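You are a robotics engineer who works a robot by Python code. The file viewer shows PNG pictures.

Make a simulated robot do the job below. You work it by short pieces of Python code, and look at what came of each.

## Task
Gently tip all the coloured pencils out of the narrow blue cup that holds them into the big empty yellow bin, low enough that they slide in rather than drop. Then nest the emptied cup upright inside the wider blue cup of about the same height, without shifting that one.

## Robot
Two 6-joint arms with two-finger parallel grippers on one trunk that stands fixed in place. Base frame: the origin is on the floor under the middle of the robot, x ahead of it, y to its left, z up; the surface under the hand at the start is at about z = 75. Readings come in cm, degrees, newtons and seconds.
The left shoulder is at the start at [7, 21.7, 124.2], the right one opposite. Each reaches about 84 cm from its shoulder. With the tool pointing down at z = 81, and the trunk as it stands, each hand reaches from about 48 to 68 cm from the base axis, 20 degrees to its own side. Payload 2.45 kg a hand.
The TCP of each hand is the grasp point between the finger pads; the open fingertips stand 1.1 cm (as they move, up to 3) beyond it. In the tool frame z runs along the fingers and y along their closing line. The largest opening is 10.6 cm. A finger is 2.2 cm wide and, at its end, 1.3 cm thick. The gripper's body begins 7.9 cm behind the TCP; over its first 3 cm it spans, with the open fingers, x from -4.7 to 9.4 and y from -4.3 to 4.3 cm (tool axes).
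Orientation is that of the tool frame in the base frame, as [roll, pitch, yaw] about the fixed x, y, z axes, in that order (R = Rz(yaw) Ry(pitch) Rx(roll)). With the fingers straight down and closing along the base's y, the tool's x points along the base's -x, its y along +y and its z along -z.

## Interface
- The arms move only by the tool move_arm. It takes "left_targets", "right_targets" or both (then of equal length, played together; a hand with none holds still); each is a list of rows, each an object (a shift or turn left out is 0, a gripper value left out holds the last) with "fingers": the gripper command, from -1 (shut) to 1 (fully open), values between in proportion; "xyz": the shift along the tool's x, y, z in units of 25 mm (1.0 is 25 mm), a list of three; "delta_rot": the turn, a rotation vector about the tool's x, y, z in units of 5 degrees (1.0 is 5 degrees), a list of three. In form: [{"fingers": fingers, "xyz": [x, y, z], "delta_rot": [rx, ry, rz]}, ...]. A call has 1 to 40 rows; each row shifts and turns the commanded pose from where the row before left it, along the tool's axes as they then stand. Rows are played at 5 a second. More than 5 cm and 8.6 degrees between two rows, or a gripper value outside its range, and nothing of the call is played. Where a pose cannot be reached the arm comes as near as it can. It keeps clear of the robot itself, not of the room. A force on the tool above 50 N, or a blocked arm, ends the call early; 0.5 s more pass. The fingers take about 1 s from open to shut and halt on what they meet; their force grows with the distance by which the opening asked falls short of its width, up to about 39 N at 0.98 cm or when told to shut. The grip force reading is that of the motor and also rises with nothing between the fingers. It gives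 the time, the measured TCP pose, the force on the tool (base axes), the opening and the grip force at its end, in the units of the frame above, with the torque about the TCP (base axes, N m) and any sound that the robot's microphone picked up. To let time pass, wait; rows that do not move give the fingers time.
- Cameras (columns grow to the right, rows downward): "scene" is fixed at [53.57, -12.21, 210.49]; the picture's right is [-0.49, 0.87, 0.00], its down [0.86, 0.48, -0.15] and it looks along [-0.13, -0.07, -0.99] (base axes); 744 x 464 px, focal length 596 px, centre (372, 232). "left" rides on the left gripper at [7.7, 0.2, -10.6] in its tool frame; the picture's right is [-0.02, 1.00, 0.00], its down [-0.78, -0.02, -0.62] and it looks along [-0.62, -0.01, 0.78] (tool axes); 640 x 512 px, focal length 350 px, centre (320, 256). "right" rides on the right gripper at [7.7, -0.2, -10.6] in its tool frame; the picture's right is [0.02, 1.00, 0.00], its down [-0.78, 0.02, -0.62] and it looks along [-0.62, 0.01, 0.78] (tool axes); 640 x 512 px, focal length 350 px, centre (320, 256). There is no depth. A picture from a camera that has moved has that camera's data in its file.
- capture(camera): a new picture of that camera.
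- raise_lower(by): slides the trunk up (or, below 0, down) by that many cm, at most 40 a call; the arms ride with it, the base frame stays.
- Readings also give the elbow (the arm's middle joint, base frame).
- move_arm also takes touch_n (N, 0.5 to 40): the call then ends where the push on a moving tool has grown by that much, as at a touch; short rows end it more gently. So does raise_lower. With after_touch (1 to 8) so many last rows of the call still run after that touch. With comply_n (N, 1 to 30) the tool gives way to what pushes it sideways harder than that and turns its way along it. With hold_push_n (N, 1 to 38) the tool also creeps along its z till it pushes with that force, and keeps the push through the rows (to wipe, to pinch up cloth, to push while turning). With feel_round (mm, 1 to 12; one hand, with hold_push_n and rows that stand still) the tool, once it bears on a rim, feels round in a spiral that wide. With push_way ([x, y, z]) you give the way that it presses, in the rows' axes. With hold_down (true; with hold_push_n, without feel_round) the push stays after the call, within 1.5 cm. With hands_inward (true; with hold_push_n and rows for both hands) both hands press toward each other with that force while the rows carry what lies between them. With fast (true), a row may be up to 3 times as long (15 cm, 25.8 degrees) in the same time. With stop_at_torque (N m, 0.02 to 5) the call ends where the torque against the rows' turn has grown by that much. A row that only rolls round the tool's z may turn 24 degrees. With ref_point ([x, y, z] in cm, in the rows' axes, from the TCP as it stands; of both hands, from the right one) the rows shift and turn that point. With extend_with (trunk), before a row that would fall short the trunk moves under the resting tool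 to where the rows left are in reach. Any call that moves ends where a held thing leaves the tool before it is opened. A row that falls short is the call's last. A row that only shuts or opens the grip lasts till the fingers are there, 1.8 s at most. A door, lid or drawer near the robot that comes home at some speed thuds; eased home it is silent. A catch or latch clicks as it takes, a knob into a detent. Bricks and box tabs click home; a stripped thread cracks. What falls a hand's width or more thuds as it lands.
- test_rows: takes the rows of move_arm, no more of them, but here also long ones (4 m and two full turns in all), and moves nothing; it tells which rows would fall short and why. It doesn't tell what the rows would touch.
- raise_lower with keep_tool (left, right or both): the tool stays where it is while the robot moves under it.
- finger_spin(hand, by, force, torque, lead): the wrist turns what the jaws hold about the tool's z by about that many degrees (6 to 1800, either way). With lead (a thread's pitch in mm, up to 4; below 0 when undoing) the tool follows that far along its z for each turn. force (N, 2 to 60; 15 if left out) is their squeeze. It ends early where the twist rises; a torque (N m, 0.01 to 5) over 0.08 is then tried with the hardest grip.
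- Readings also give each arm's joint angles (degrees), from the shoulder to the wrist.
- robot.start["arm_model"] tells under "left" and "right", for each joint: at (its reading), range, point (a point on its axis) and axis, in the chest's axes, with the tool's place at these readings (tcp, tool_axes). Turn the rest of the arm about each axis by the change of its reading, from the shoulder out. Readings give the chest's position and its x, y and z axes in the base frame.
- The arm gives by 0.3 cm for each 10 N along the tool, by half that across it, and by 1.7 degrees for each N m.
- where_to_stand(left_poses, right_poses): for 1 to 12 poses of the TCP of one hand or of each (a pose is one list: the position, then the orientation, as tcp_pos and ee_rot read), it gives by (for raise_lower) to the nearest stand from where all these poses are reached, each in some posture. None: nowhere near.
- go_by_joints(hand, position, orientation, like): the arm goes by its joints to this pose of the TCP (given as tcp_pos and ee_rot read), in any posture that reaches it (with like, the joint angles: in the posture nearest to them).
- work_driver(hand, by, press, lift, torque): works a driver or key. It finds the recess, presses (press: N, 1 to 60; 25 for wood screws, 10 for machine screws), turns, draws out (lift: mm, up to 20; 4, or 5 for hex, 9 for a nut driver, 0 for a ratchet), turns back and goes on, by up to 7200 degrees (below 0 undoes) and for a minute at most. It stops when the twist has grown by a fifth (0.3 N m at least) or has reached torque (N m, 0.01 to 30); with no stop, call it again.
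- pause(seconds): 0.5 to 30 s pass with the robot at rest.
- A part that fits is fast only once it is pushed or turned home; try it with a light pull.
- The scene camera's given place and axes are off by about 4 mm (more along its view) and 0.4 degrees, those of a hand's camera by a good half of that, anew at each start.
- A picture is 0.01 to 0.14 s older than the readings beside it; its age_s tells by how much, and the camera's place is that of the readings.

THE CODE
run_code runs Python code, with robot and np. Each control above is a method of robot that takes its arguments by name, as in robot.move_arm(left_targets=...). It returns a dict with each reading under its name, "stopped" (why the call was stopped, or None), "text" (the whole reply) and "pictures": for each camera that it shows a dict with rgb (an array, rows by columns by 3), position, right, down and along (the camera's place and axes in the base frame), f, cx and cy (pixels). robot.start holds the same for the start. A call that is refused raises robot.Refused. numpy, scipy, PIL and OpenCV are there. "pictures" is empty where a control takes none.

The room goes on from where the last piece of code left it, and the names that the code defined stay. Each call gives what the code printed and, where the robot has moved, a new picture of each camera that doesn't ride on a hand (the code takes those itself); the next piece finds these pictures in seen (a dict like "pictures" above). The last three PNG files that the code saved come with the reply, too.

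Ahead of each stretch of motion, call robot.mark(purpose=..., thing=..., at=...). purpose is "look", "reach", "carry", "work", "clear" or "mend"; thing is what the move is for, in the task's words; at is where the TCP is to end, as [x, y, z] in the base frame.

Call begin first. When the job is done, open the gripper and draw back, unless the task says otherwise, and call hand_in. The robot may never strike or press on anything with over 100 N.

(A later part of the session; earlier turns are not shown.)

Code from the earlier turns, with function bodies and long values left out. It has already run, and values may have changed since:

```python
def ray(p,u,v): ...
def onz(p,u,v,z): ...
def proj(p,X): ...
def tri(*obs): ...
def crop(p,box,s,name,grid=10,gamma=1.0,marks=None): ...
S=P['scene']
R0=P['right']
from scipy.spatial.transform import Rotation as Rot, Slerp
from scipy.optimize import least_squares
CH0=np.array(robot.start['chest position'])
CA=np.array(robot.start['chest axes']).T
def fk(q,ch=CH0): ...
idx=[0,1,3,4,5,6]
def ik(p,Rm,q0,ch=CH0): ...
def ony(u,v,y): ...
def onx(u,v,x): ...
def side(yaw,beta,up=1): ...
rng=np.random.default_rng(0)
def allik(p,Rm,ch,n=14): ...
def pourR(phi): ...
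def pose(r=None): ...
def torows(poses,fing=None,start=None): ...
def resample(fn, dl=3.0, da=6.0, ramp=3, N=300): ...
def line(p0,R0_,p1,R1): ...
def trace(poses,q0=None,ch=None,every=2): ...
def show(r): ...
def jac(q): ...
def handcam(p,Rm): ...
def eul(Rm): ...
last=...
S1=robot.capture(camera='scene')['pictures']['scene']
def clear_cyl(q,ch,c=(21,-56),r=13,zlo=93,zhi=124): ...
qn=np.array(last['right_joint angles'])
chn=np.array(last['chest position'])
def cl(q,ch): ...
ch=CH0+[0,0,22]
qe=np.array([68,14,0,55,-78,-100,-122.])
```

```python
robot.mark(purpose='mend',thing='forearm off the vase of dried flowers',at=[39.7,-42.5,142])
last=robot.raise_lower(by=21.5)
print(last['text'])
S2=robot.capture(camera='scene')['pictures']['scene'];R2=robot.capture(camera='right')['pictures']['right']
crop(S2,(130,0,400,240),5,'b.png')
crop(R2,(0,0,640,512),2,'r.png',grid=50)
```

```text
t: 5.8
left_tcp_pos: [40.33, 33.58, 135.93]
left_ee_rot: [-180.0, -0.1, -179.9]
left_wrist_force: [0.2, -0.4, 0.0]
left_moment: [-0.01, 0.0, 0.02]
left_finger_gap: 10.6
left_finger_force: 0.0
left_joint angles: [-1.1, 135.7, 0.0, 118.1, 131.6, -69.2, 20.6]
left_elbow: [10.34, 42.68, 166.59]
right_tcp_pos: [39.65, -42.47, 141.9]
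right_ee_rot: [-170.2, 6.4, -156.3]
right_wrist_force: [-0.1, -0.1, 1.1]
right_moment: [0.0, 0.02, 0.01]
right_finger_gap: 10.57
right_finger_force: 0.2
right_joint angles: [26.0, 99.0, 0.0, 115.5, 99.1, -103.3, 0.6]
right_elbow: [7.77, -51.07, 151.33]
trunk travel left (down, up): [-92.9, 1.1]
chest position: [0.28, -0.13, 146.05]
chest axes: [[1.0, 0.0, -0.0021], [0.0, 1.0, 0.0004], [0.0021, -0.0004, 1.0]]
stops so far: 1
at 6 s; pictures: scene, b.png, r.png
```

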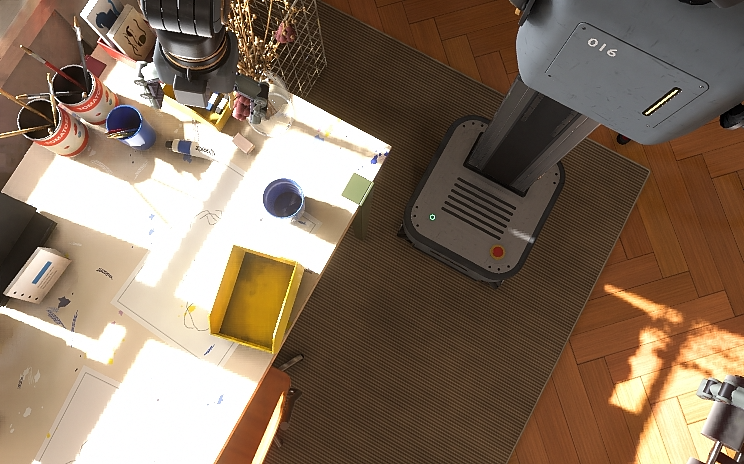

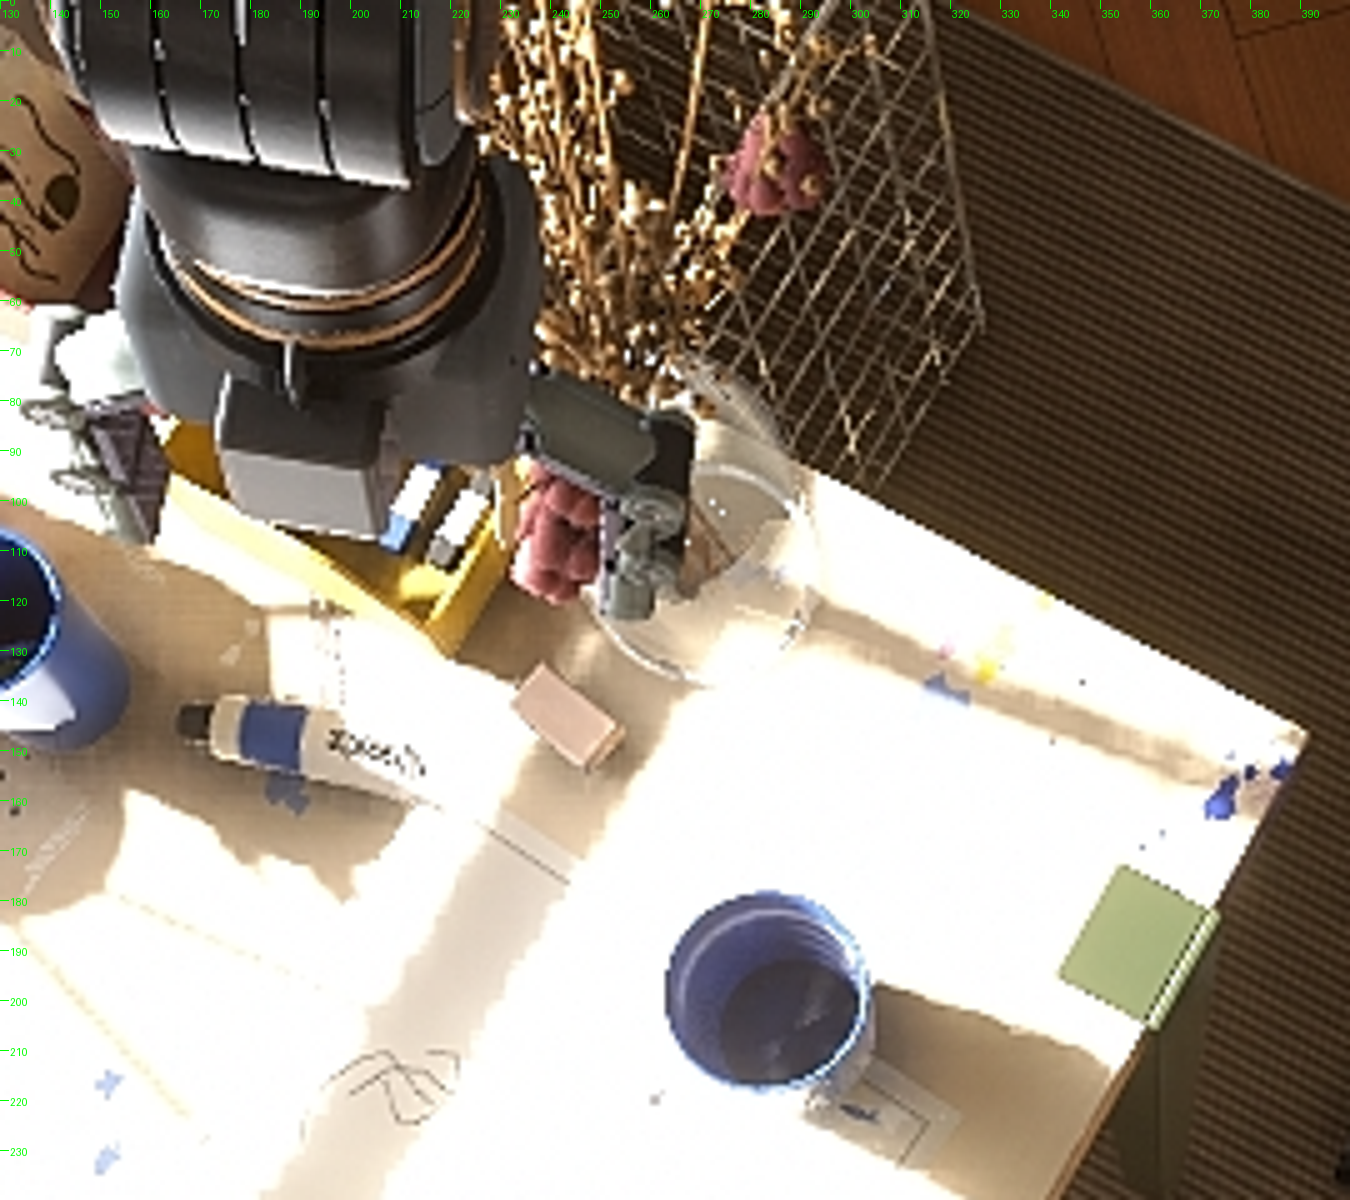

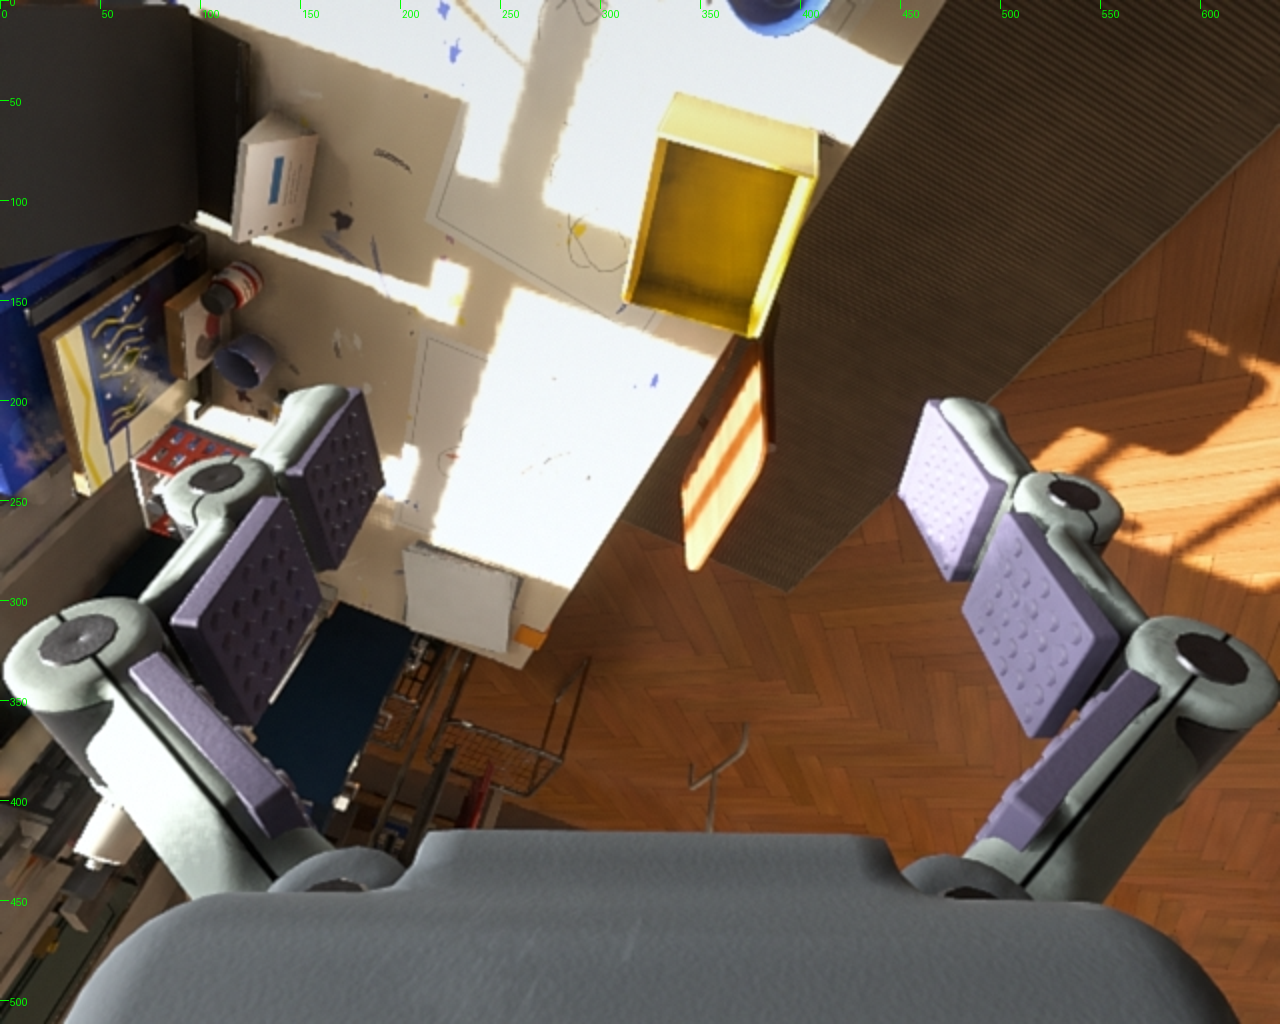

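```python
ch=np.array(last['chest position']);qn=np.array(last['right_joint angles'])
qm=np.array([64,66,0,85,20,-102,-60.]);qe=np.array([70,13,0,52,-78,-100,-122.])
print([min(cl(qn+(qm-qn)*s,ch)) for s in np.linspace(0,1,6)],[min(cl(qm+(qe-qm)*s,ch)) for s in np.linspace(0,1,8)],jac(qm))
pm,Rmm,J=fk(qm,ch);print(pm,J[3],J[5],[q.round(0) for q in allik(pm,Rmm,ch)])
robot.mark(purpose='reach',thing='narrow blue cup',at=pm.tolist())
last=robot.go_by_joints(hand='right',position=pm.tolist(),orientation=eul(Rmm),like=qm.tolist())
print(last['text'])
S3=robot.capture(camera='scene')['pictures']['scene'];R3=robot.capture(camera='right')['pictures']['right']
crop(S3,(130,0,400,240),5,'b.png')
crop(R3,(0,0,640,512),2,'r.png',grid=50)
```

```text
[8.1, 11.0, 8.9, 7.1, 6.1, 5.9] [5.9, 4.6, 3.6, 2.8, 3.4, 5.6, 8.6, 12.0] -0.15
[ 45.65 -69.05 158.56] [ 19.23 -48.94 142.94] [ 35.31 -54.21 170.54] [array([ 19., 114.,   0.,  85.,  70., -72., -31.]), array([  64.,   66.,    0.,   85.,   20., -102.,  -60.])]
t: 8.0
left_tcp_pos: [40.26, 33.53, 136.13]
left_ee_rot: [-180.0, -0.1, -179.9]
left_wrist_force: [-0.5, 0.2, 0.0]
left_moment: [0.01, 0.04, -0.02]
left_finger_gap: 10.6
left_finger_force: 0.2
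left_joint angles: [-1.0, 135.6, 0.0, 118.2, 131.7, -69.4, 20.7]
left_elbow: [10.11, 42.45, 166.93]
right_tcp_pos: [45.6, -69.07, 158.64]
right_ee_rot: [-123.9, 8.1, -150.4]
right_wrist_force: [-0.5, -0.1, 0.5]
right_moment: [0.02, -0.01, 0.0]
right_finger_gap: 10.57
right_finger_force: 0.1
right_joint angles: [21.0, 111.8, 0.0, 86.0, 67.9, -74.0, -31.9]
right_elbow: [5.99, -49.22, 157.15]
trunk travel left (down, up): [-92.9, 1.1]
chest position: [0.25, -0.16, 146.05]
chest axes: [[1.0, 0.0, -0.0019], [0.0, 1.0, 0.0006], [0.0019, -0.0006, 1.0]]
stops so far: 1
at 8 s; pictures: scene, b.png, r.png
```

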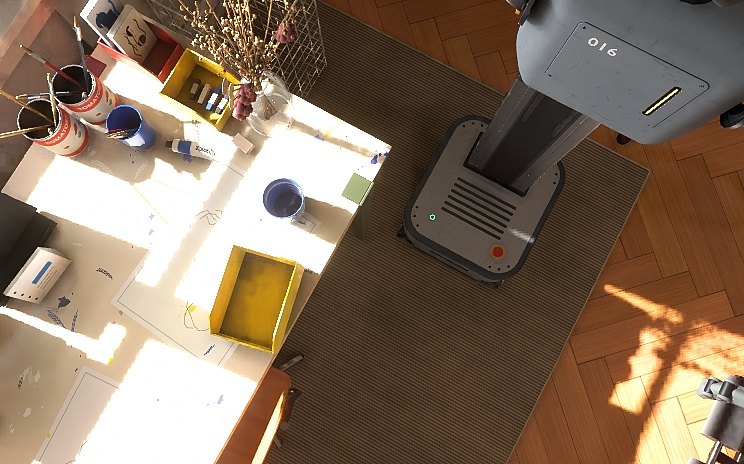

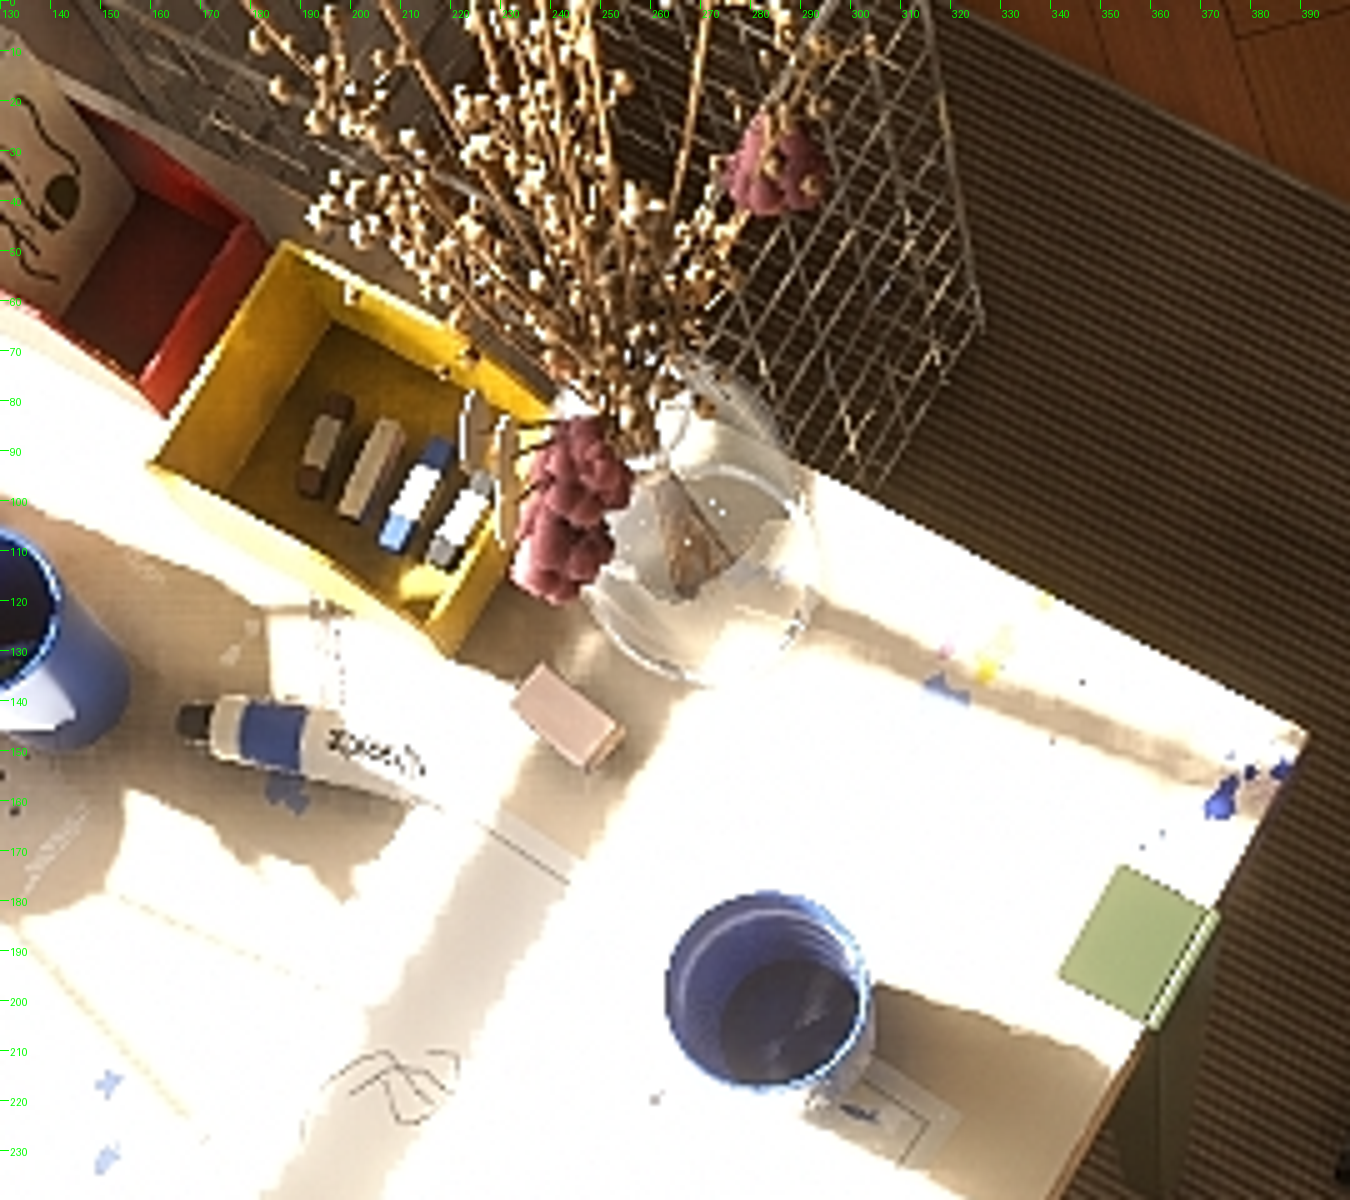

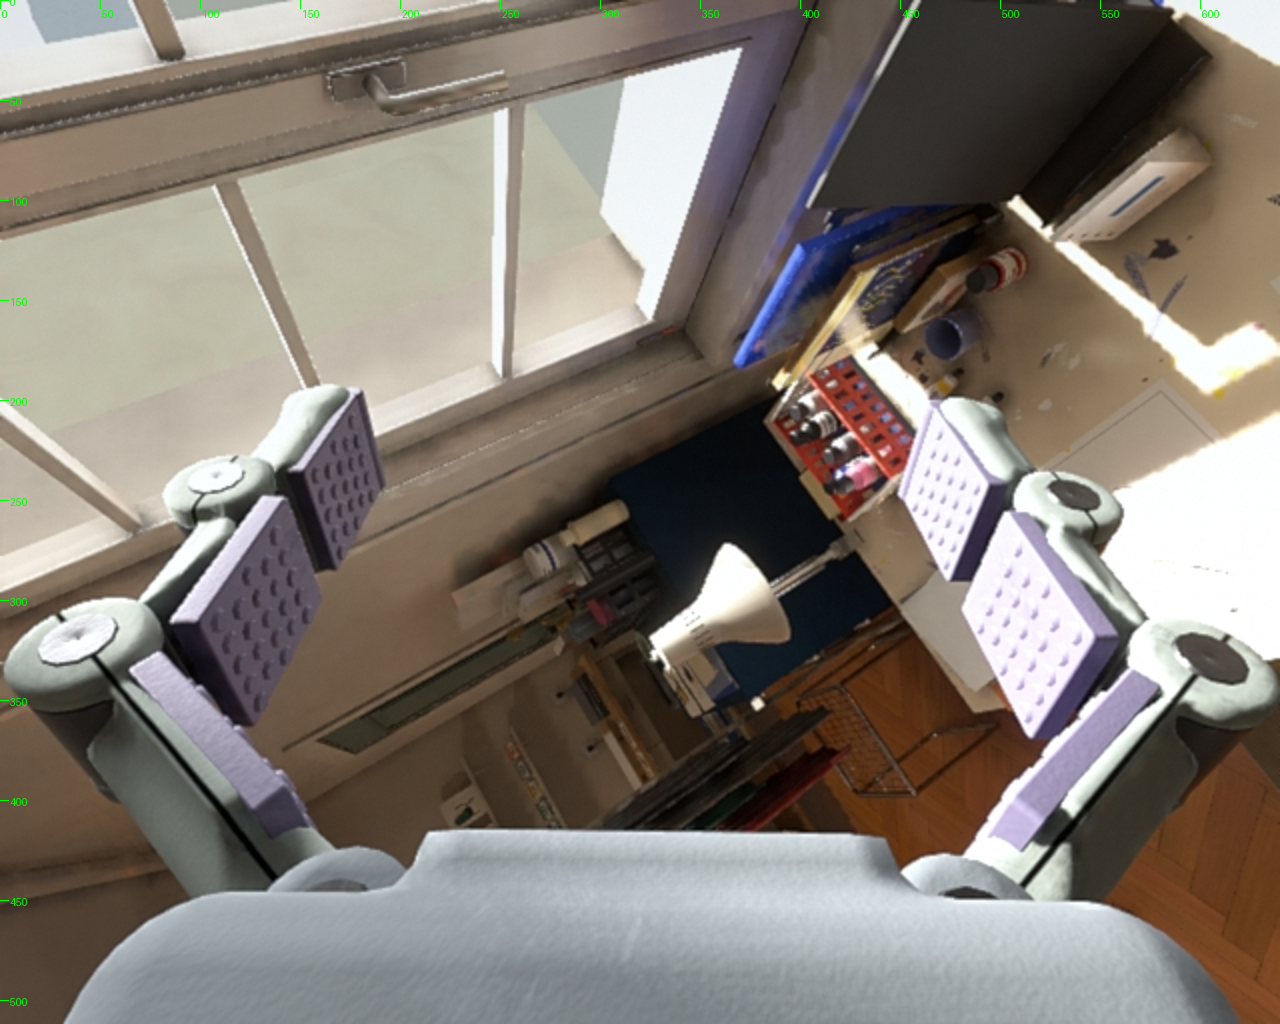

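```python
AL=robot.start['arm_model']['left']
def fkl(q,ch):
    a=np.array(AL['at']);PTl=np.array(AL['point']);AXl=np.array(AL['axis'])
    R=np.eye(3);t=np.zeros(3)
    for i in idx:
        Ri=Rot.from_rotvec(AXl[i]/np.linalg.norm(AXl[i])*np.radians(q[i]-a[i])).as_matrix()
        t=R@(PTl[i]-Ri@PTl[i])+t;R=R@Ri
    return CA@(R@np.array(AL['tcp'])+t)+ch,CA@R@np.array(AL['tool_axes']).T
ch=np.array(last['chest position']);ql=np.array(last['left_joint angles'])
want=np.array([0.03,-0.94,-0.33]);want/=np.linalg.norm(want)
def f(x):
    q=ql.copy();q[4:]+=x;p,Rm=fkl(q,ch)
    d=ray(handcam(p,Rm),320,190)[1]
    return np.r_[(d-want)*1000,x*0.05]
s=least_squares(f,np.zeros(3));q2=ql.copy();q2[4:]+=s.x
pl,Rl=fkl(q2,ch);c=handcam(pl,Rl)
print(s.x,q2,pl,Rl,c['position'])
for X in [(22,-57,140),(5,-50,135),(22,-57,75),(40,-57,110)]: print(X,proj(c,X))
c['position']=c['position']-[0,0,45]
for X in [(22,-57,120),(39,-42,80),(70,-35,80),(50,-35,100),(42,-81,80)]: print(X,proj(c,X))
pl0=np.array(last['left_tcp_pos']);Rl0=Rot.from_euler('xyz',last['left_ee_rot'],degrees=True).as_matrix()
pa,Ra=fkl(ql,ch)
def fl(s_):
    p,Rm=fkl(ql+(q2-ql)*s_,ch);return p,Rot.from_matrix(Rm).as_matrix()
lrows=torows(resample(fl,3,7.5,ramp=2),start=fl(0))
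print(len(lrows),robot.test_rows(left_targets=lrows)['text'])
```

```text
[ 69.49 -19.93 -38.13] [ -1.   135.6    0.   118.2  201.19 -89.33 -17.43] [ 30.52  15.37 150.09] [[-0.9   0.09 -0.44]
 [ 0.44  0.33 -0.84]
 [ 0.07 -0.94 -0.33]] [ 28.23  27.55 154.32]
(22, -57, 140) [254.   155.78]
(5, -50, 135) [274.58  67.26]
(22, -57, 75) [477.69 146.5 ]
(40, -57, 110) [372.19 220.23]
(22, -57, 120) [135.1  160.72]
(39, -42, 80) [342.91 228.49]
(70, -35, 80) [363.43 373.69]
(50, -35, 100) [262.51 302.3 ]
(42, -81, 80) [295.34 224.56]
13 left hand would fall short: row 7, 8, 9, 10, 11, 12, 13 (row 7: joint 4 at its end (1 is at the shoulder); short by 2.6 cm and 7.0 degrees; another posture of the arm reaches the last pose; with extend_with the robot looks for a place from which the rows are in reach)
at 8 s; pictures: scene
```

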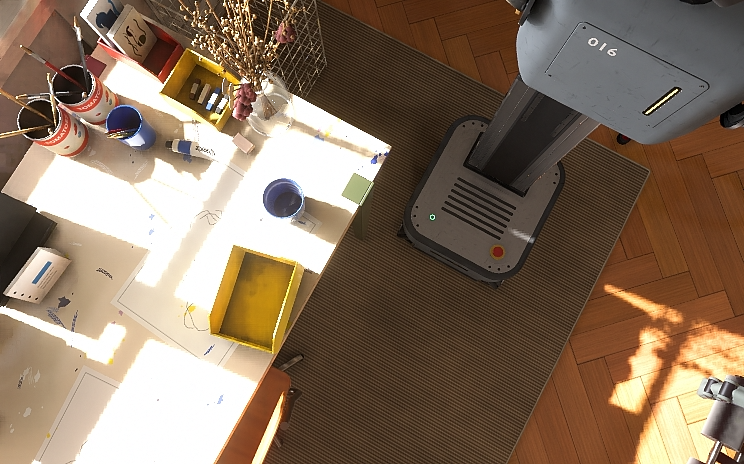

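```python
RGl=np.array(AL['range'])
s=least_squares(f,np.array([10,-5,-60.]),bounds=(RGl[4:,0]+7-ql[4:],RGl[4:,1]-7-ql[4:]));q2=ql.copy();q2[4:]+=s.x
pl,Rl=fkl(q2,ch);c=handcam(pl,Rl)
print(s.x,s.fun[:3],q2,pl,Rl,c['position'])
for X in [(22,-57,140),(5,-50,135),(22,-57,75),(40,-57,110)]: print(X,proj(c,X))
c['position']=c['position']-[0,0,45]
for X in [(22,-57,120),(39,-42,80),(70,-35,80),(50,-35,100),(42,-81,80)]: print(X,proj(c,X))
lrows=torows(resample(fl,3,7.5,ramp=2),start=fl(0))
print(len(lrows),robot.test_rows(left_targets=lrows)['text'])
```

```text
[  25.3    19.61 -111.45] [  83.51  141.69 -256.11] [ -1.   135.6    0.   118.2  157.   -49.79 -90.75] [ 44.79  24.12 138.3 ] [[ 0.19  0.96  0.22]
 [ 0.9  -0.08 -0.43]
 [-0.4   0.28 -0.87]] [ 43.72  35.64 144.44]
(22, -57, 140) [250.91 433.63]
(5, -50, 135) [165.44 432.9 ]
(22, -57, 75) [212.81 214.05]
(40, -57, 110) [293.48 298.38]
(22, -57, 120) [273.46 563.57]
(39, -42, 80) [296.71 339.02]
(70, -35, 80) [435.1  289.85]
(50, -35, 100) [377.5 419.3]
(42, -81, 80) [320.16 363.44]
16 every row is in reach
at 8 s; pictures: scene
```

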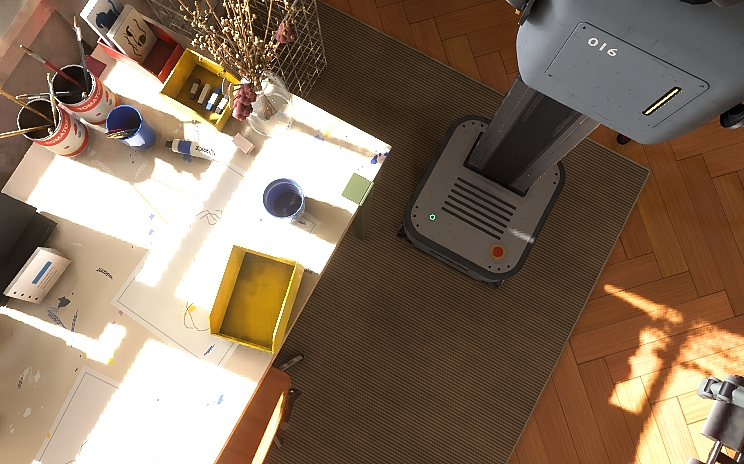

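```python
def f2(x):
    q=ql.copy();q[idx]+=x;p,Rm=fkl(q,ch)
    d=ray(handcam(p,Rm),320,230)[1]
    return np.r_[(d-want)*600,x*np.array([.15,.15,.15,.08,.08,.06]),(p-pl0)*0.3]
best=None
for k in range(12):
    lo=RGl[idx,0]+7-ql[idx];hi=RGl[idx,1]-7-ql[idx];lo[1]=112-ql[1]
    s=least_squares(f2,rng.uniform(lo,hi)*0.6,bounds=(lo,hi))
    if best is None or s.cost<best.cost: best=s
s=best;q2=ql.copy();q2[idx]+=s.x
pl,Rl=fkl(q2,ch);c=handcam(pl,Rl)
print(s.x,s.fun[:3],q2,pl,Rl,c['position'])
for X in [(22,-57,140),(5,-50,135),(22,-57,75),(40,-57,110)]: print(X,proj(c,X))
c['position']=c['position']-[0,0,45]
for X in [(22,-57,120),(39,-42,80),(70,-35,80),(50,-35,100),(42,-81,80)]: print(X,proj(c,X))
lrows=torows(resample(fl,3,7.5,ramp=2),start=fl(0))
print(len(lrows),robot.test_rows(left_targets=lrows)['text'])
```

```text
[ -2.34 -19.28  -6.89  25.3  -13.74 -78.04] [ 0.03  0.02 -0.05] [ -3.34 116.32   0.   111.31 157.   -83.14 -57.34] [ 35.83  26.51 136.97] [[-0.43  0.86 -0.26]
 [ 0.75  0.18 -0.63]
 [-0.5  -0.47 -0.73]] [ 35.14  38.97 140.99]
(22, -57, 140) [205.74 299.22]
(5, -50, 135) [152.7  243.35]
(22, -57, 75) [324.47 118.61]
(40, -57, 110) [319.84 240.97]
(22, -57, 120) [146.97 388.63]
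(39, -42, 80) [298.2  275.89]
(70, -35, 80) [422.57 343.31]
(50, -35, 100) [300.53 382.56]
(42, -81, 80) [289.87 296.65]
13 every row is in reach
at 8 s; pictures: scene
```

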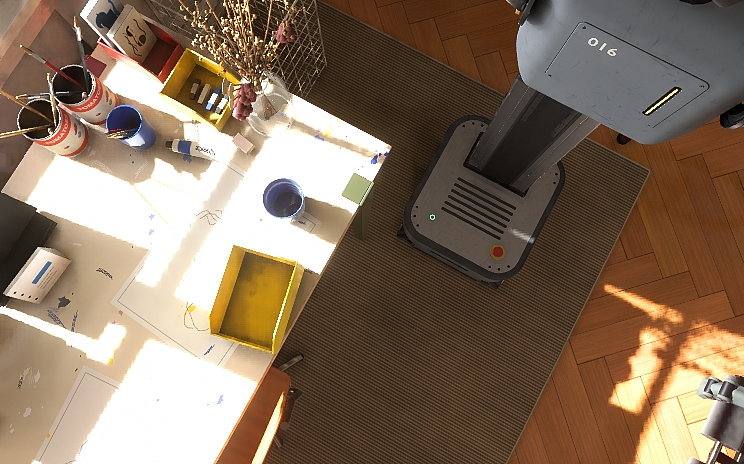

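```python
want=np.array([-0.1,-0.96,-0.26]);want/=np.linalg.norm(want)
def f2(x):
    q=ql.copy();q[idx]+=x;p,Rm=fkl(q,ch)
    d=ray(handcam(p,Rm),320,215)[1]
    return np.r_[(d-want)*600,x*np.array([.15,.15,.15,.08,.08,.06]),(p-pl0)*0.3]
lo[1]=116-ql[1]
s=least_squares(f2,np.clip(s.x,lo+.1,hi-.1),bounds=(lo,hi));q2=ql.copy();q2[idx]+=s.x
pl,Rl=fkl(q2,ch);c=handcam(pl,Rl)
print(s.x,s.fun[:3],q2,pl)
for X in [(22,-57,140),(5,-50,135),(22,-57,75),(40,-57,110)]: print(X,proj(c,X))
lrows=torows(resample(fl,3,7.5,ramp=2),start=fl(0))
t=robot.test_rows(left_targets=lrows)['text'];print(t)
if 'every row' in t:
    robot.mark(purpose='look',thing='vase of dried flowers beside the way to the narrow blue cup',at=pl.tolist())
    last=robot.move_arm(left_targets=lrows);print(last['text'])
    L1=robot.capture(camera='left')['pictures']['left']
    crop(L1,(0,0,640,512),2,'l.png',grid=50)
```

```text
[  -6.72  -19.6    -1.43   25.3    -0.11 -101.29] [ 0.02  0.08 -0.29] [ -7.72 116.     0.   116.77 157.   -69.51 -80.59] [ 37.06  23.   133.32]
(22, -57, 140) [273.24 316.96]
(5, -50, 135) [206.38 283.49]
(22, -57, 75) [321.11  94.52]
(40, -57, 110) [361.12 220.55]
every row is in reach
t: 11.8
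left_tcp_pos: [37.27, 23.13, 133.74]
left_ee_rot: [-166.1, 42.2, 95.8]
left_wrist_force: [-0.7, 0.0, -0.7]
left_moment: [-0.02, -0.01, 0.05]
left_finger_gap: 10.6
left_finger_force: 0.1
left_joint angles: [-7.9, 116.2, 0.0, 116.6, 157.2, -69.4, -81.2]
left_elbow: [11.75, 48.12, 158.12]
right_tcp_pos: [45.55, -69.01, 158.68]
right_ee_rot: [-123.8, 8.1, -150.5]
right_wrist_force: [0.0, -0.5, 0.3]
right_moment: [0.03, 0.03, 0.07]
right_finger_gap: 10.57
right_finger_force: 0.0
right_joint angles: [21.1, 111.9, 0.0, 86.1, 67.9, -74.2, -31.9]
right_elbow: [5.99, -49.22, 157.15]
left joints allow a turn about the tool's z of: [90.0, -250.0]
trunk travel left (down, up): [-92.9, 1.1]
chest position: [0.33, -0.12, 146.02]
chest axes: [[1.0, 0.0, -0.0019], [0.0, 1.0, 0.0008], [0.0019, -0.0008, 1.0]]
stops so far: 1
at 12 s; pictures: scene, l.png
```

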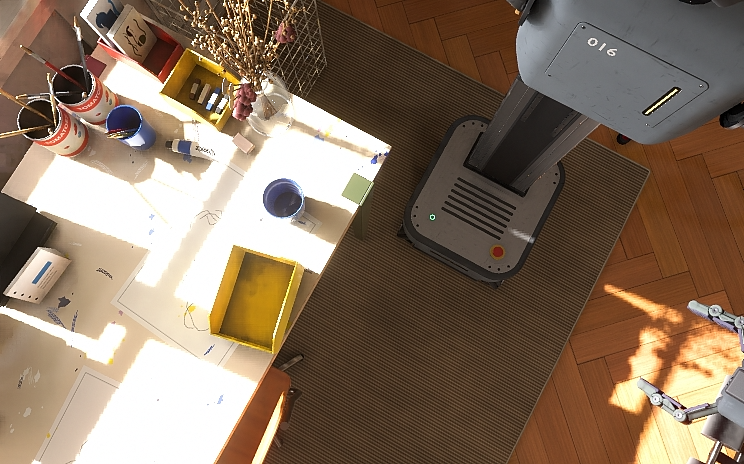

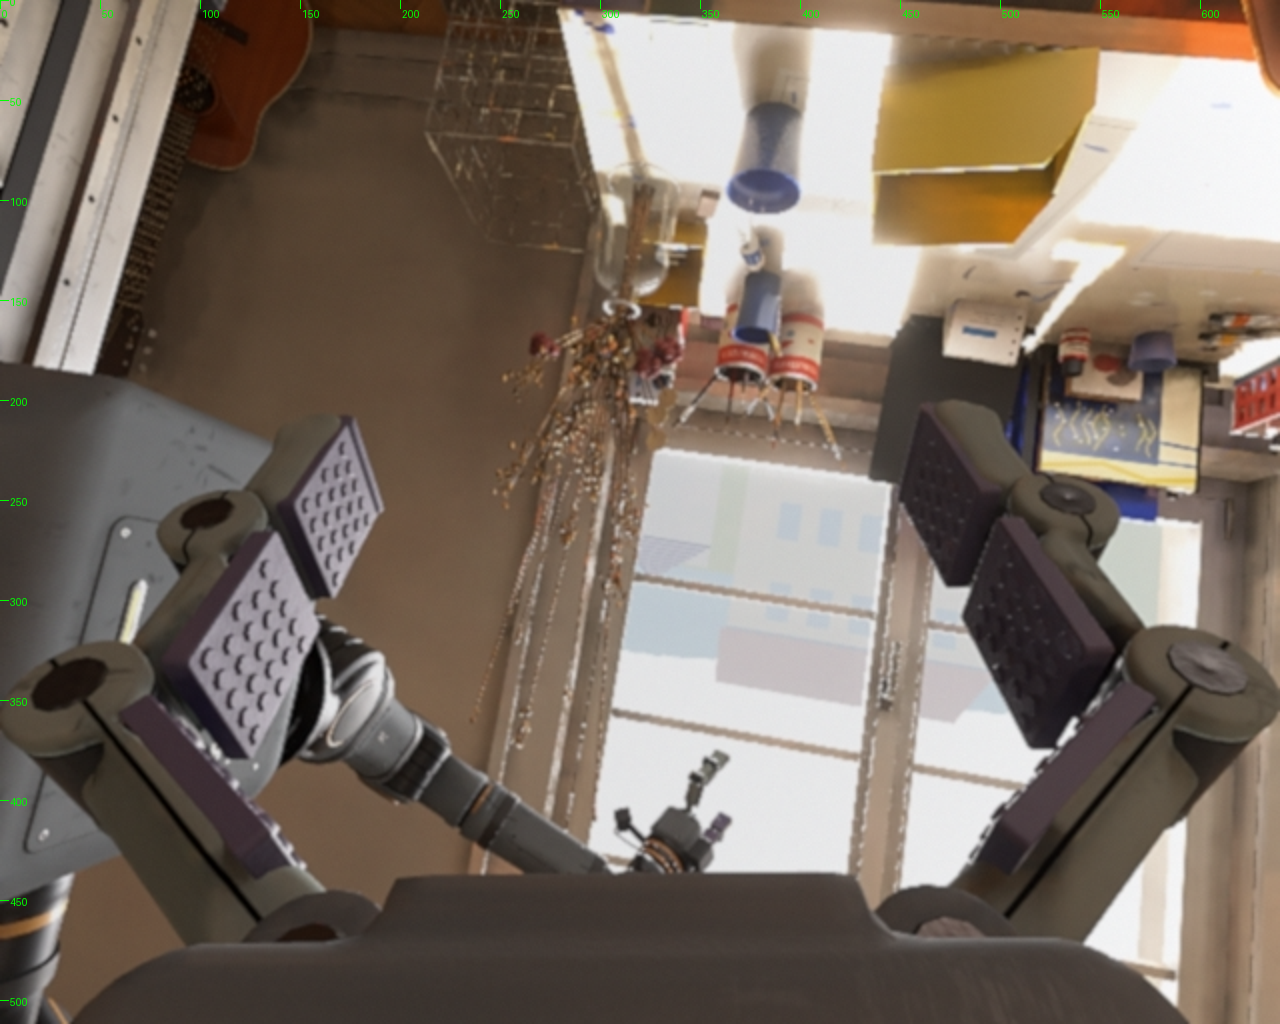

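```python
crop(L1,(190,130,370,410),6,'a.png',grid=20,gamma=0.8)
crop(L1,(340,10,570,200),6,'b.png',grid=10)
def onY(p,u,v,y):
    o,d=ray(p,u,v); return o+d*(y-o[1])/d[1]
for uv in [(236,361),(259,373),(308,290),(284,270),(249,247),(253,190),(270,172),(330,180),(328,212),(310,155)]:
    print(uv,[onY(L1,*uv,y).round(0) for y in (-45,-57,-68)])
```

```text
(236, 361) [array([ 15., -45., 151.]), array([ 11., -57., 153.]), array([  8., -68., 155.])]
(259, 373) [array([ 21., -45., 153.]), array([ 18., -57., 155.]), array([ 16., -68., 157.])]
(308, 290) [array([ 29., -45., 132.]), array([ 27., -57., 132.]), array([ 26., -68., 131.])]
(284, 270) [array([ 22., -45., 129.]), array([ 20., -57., 128.]), array([ 17., -68., 127.])]
(249, 247) [array([ 13., -45., 125.]), array([  9., -57., 123.]), array([  5., -68., 121.])]
(253, 190) [array([ 11., -45., 110.]), array([  7., -57., 107.]), array([  3., -68., 103.])]
(270, 172) [array([ 14., -45., 105.]), array([ 11., -57., 101.]), array([  7., -68.,  97.])]
(330, 180) [array([ 29., -45., 105.]), array([ 28., -57., 101.]), array([ 27., -68.,  97.])]
(328, 212) [array([ 30., -45., 113.]), array([ 29., -57., 110.]), array([ 28., -68., 107.])]
(310, 155) [array([ 23., -45., 100.]), array([ 21., -57.,  94.]), array([ 19., -68.,  89.])]
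at 12 s; pictures: a.png, b.png
```

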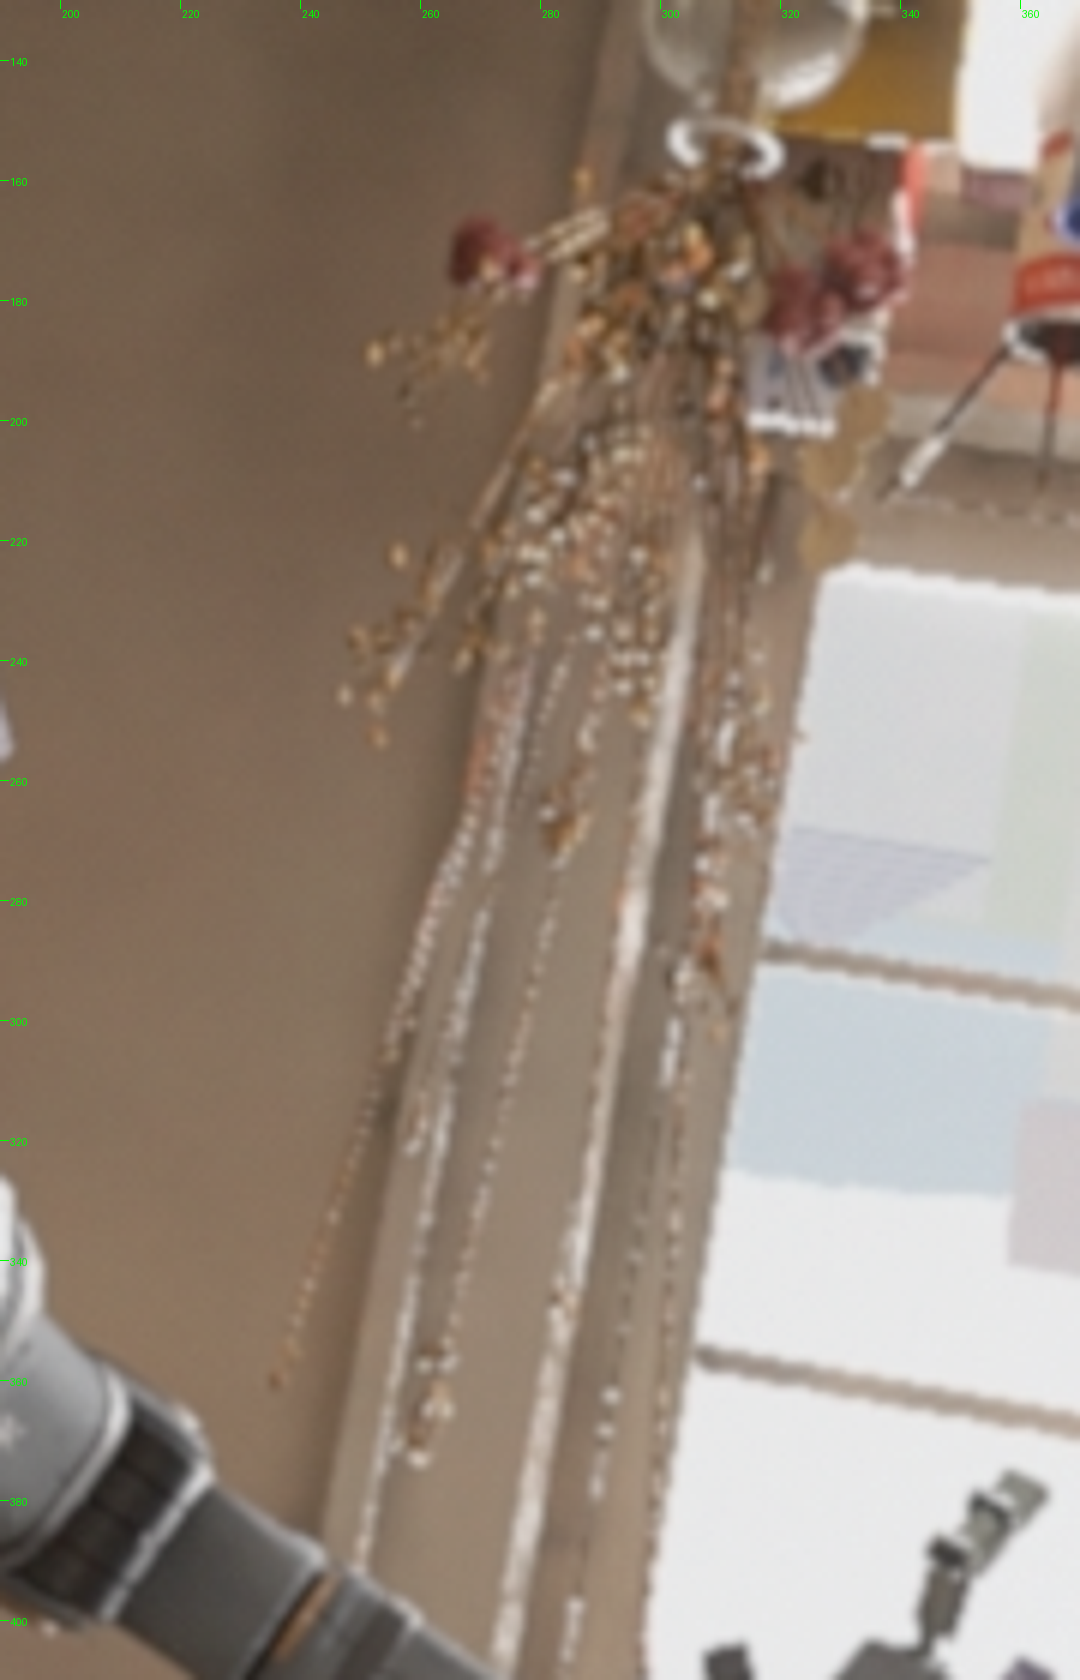

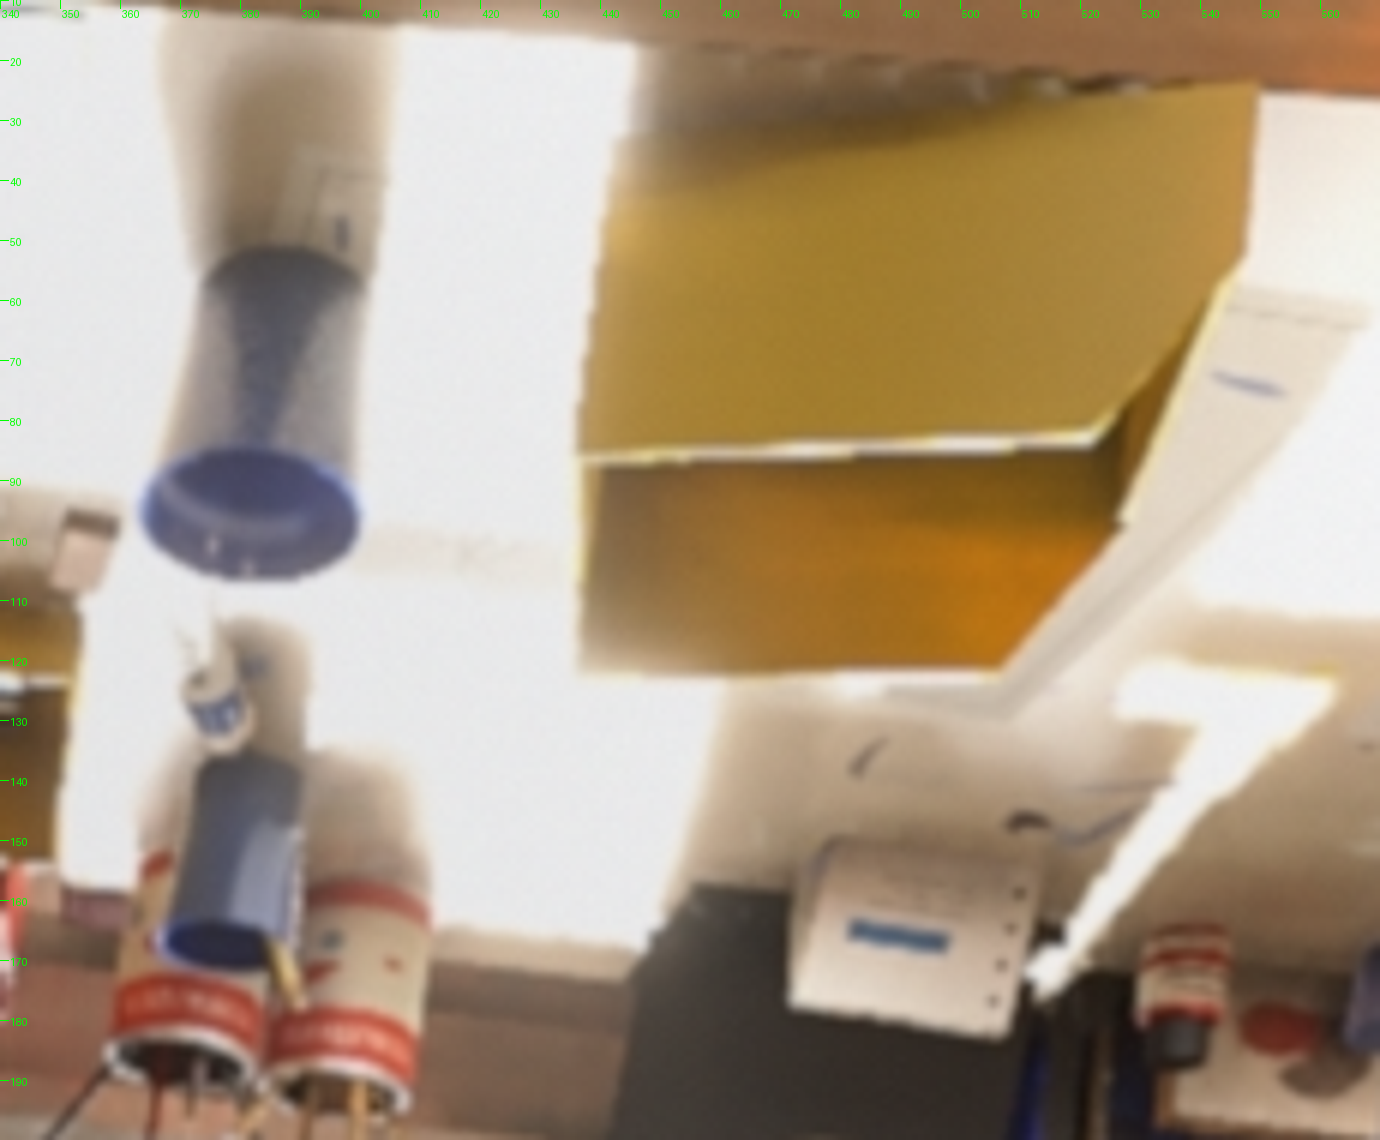

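```python
def plane(p,a,b):
    o,d1=ray(p,*a);_,d2=ray(p,*b);n=np.cross(d1,d2);return o,n/np.linalg.norm(n)
def onplane(p,uv,pl_):
    o,d=ray(p,*uv);return o+d*((pl_[0]-o)@pl_[1])/(d@pl_[1])
print('neck',tri((S3,255,81),(L1,310.5,154)))
print('pink2',tri((S3,285,33),(L1,271,172)))
print('pink1',tri((S3,242,111),(L1,334,175)),tri((S3,246,94),(L1,323,181)))
print('sprig',tri((S3,303,8),(L1,252.5,189)))
for a,b in [((271,0),(264,50)),((247,0),(254,50)),((243,0),(250,50)),((237,0),(247,45)),((226,0),(240,45)),((207,0),(226,35))]:
    pl_=plane(S3,a,b)
    print(a,'| A',[onplane(L1,uv,pl_).round(0) for uv in [(274,248),(236,361)]],'| B',[onplane(L1,uv,pl_).round(0) for uv in [(283,275),(259,373)]],'| C',[onplane(L1,uv,pl_).round(0) for uv in [(281,195),(254,247)]])
pts={'bin top near -y':((233.3,245),(251.3,207.5),(436.3,122)),
'bin top near +y':((296.5,261.5),(352.5,190.5),(436,85.5)),
'bin top far -y':((208.5,314.5),(280.5,289),(507,122.8)),
'bin top far +y':((273.5,338.5),(365.5,278),(522.5,81.5)),
'bin lip -y':((209.5,334),(289,280.5),(528,98)),
'bin bottom near +y':((304,268.5),(347.5,154),(442,32.5)),
'wide rim':((283.5,198.3),(273.8,94.8),(381.7,95.5))}
for k,(a,b,c) in pts.items(): print(k,*tri((S,*a),(R0,*b),(L1,*c)),tri((R0,*b),(L1,*c)))
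print('lip+y',tri((S,273.3,353.7),(L1,548,53)))
print('narrow rim',tri((S,124,122.3),(L1,377,167.5)),'tip',tri((S,107,137),(L1,390.5,178)))
crop(S3,(170,0,320,140),9,'b.png',gamma=0.8)
```

```text
neck (array([ 21.81, -57.12,  93.74]), [0.67, 0.67])
pink2 (array([ 12.57, -53.92, 101.72]), [0.75, 0.75])
pink1 (array([ 29.9 , -53.67, 100.38]), [0.79, 0.79]) (array([ 27.12, -53.99, 102.34]), [0.71, 0.71])
sprig (array([  9.25, -51.03, 108.15]), [0.6, 0.6])
(271, 0) | A [array([ 17., -51., 123.]), array([ 15., -44., 151.])] | B [array([ 22., -47., 130.]), array([ 22., -41., 152.])] | C [array([ 15., -56., 107.]), array([ 12., -53., 123.])]
(247, 0) | A [array([ 16., -57., 122.]), array([ 12., -54., 153.])] | B [array([ 21., -52., 129.]), array([ 20., -48., 153.])] | C [array([ 14., -61., 106.]), array([  9., -63., 122.])]
(243, 0) | A [array([ 16., -58., 122.]), array([ 12., -55., 153.])] | B [array([ 21., -53., 129.]), array([ 20., -49., 153.])] | C [array([ 14., -62., 105.]), array([  8., -64., 122.])]
(237, 0) | A [array([ 15., -60., 122.]), array([ 11., -60., 154.])] | B [array([ 20., -54., 129.]), array([ 19., -52., 154.])] | C [array([ 13., -64., 105.]), array([  7., -67., 121.])]
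(226, 0) | A [array([ 14., -64., 121.]), array([  9., -67., 155.])] | B [array([ 20., -58., 129.]), array([ 18., -56., 155.])] | C [array([ 12., -68., 103.]), array([  5., -74., 120.])]
(207, 0) | A [array([ 11., -78., 119.]), array([  0., -96., 160.])] | B [array([ 18., -67., 128.]), array([ 15., -73., 158.])] | C [array([  9., -80., 100.]), array([ -2., -99., 117.])]
bin top near -y [ 53.16 -45.84  86.4 ] [0.84, 0.37, 0.54] (array([ 52.69, -46.  ,  86.65]), [0.01, 0.01])
bin top near +y [ 49.8  -32.02  86.77] [0.62, 0.19, 0.5] (array([ 49.37, -31.94,  87.06]), [0.09, 0.09])
bin top far -y [ 68.33 -42.5   86.9 ] [0.43, 0.12, 0.33] (array([ 68.03, -42.56,  87.05]), [0.04, 0.04])
bin top far +y [ 65.65 -28.45  86.69] [0.79, 0.05, 0.75] (array([ 65.03, -28.54,  87.01]), [0.22, 0.22])
bin lip -y [ 72.32 -41.72  80.55] [0.64, 0.19, 0.51] (array([ 71.77, -41.7 ,  80.86]), [0.01, 0.01])
bin bottom near +y [ 49.78 -31.87  74.33] [0.9, 0.24, 0.71] (array([ 49.22, -31.87,  74.73]), [0.14, 0.14])
wide rim [ 38.94 -42.25  83.28] [0.87, 0.42, 0.5] (array([ 38.48, -42.3 ,  83.56]), [0.04, 0.04])
lip+y (array([ 69.23, -27.49,  81.  ]), [0.55, 0.55])
narrow rim (array([ 41.47, -80.81,  84.96]), [0.83, 0.83]) tip (array([ 46.42, -80.35,  88.36]), [0.69, 0.69])
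at 12 s; pictures: b.png
```

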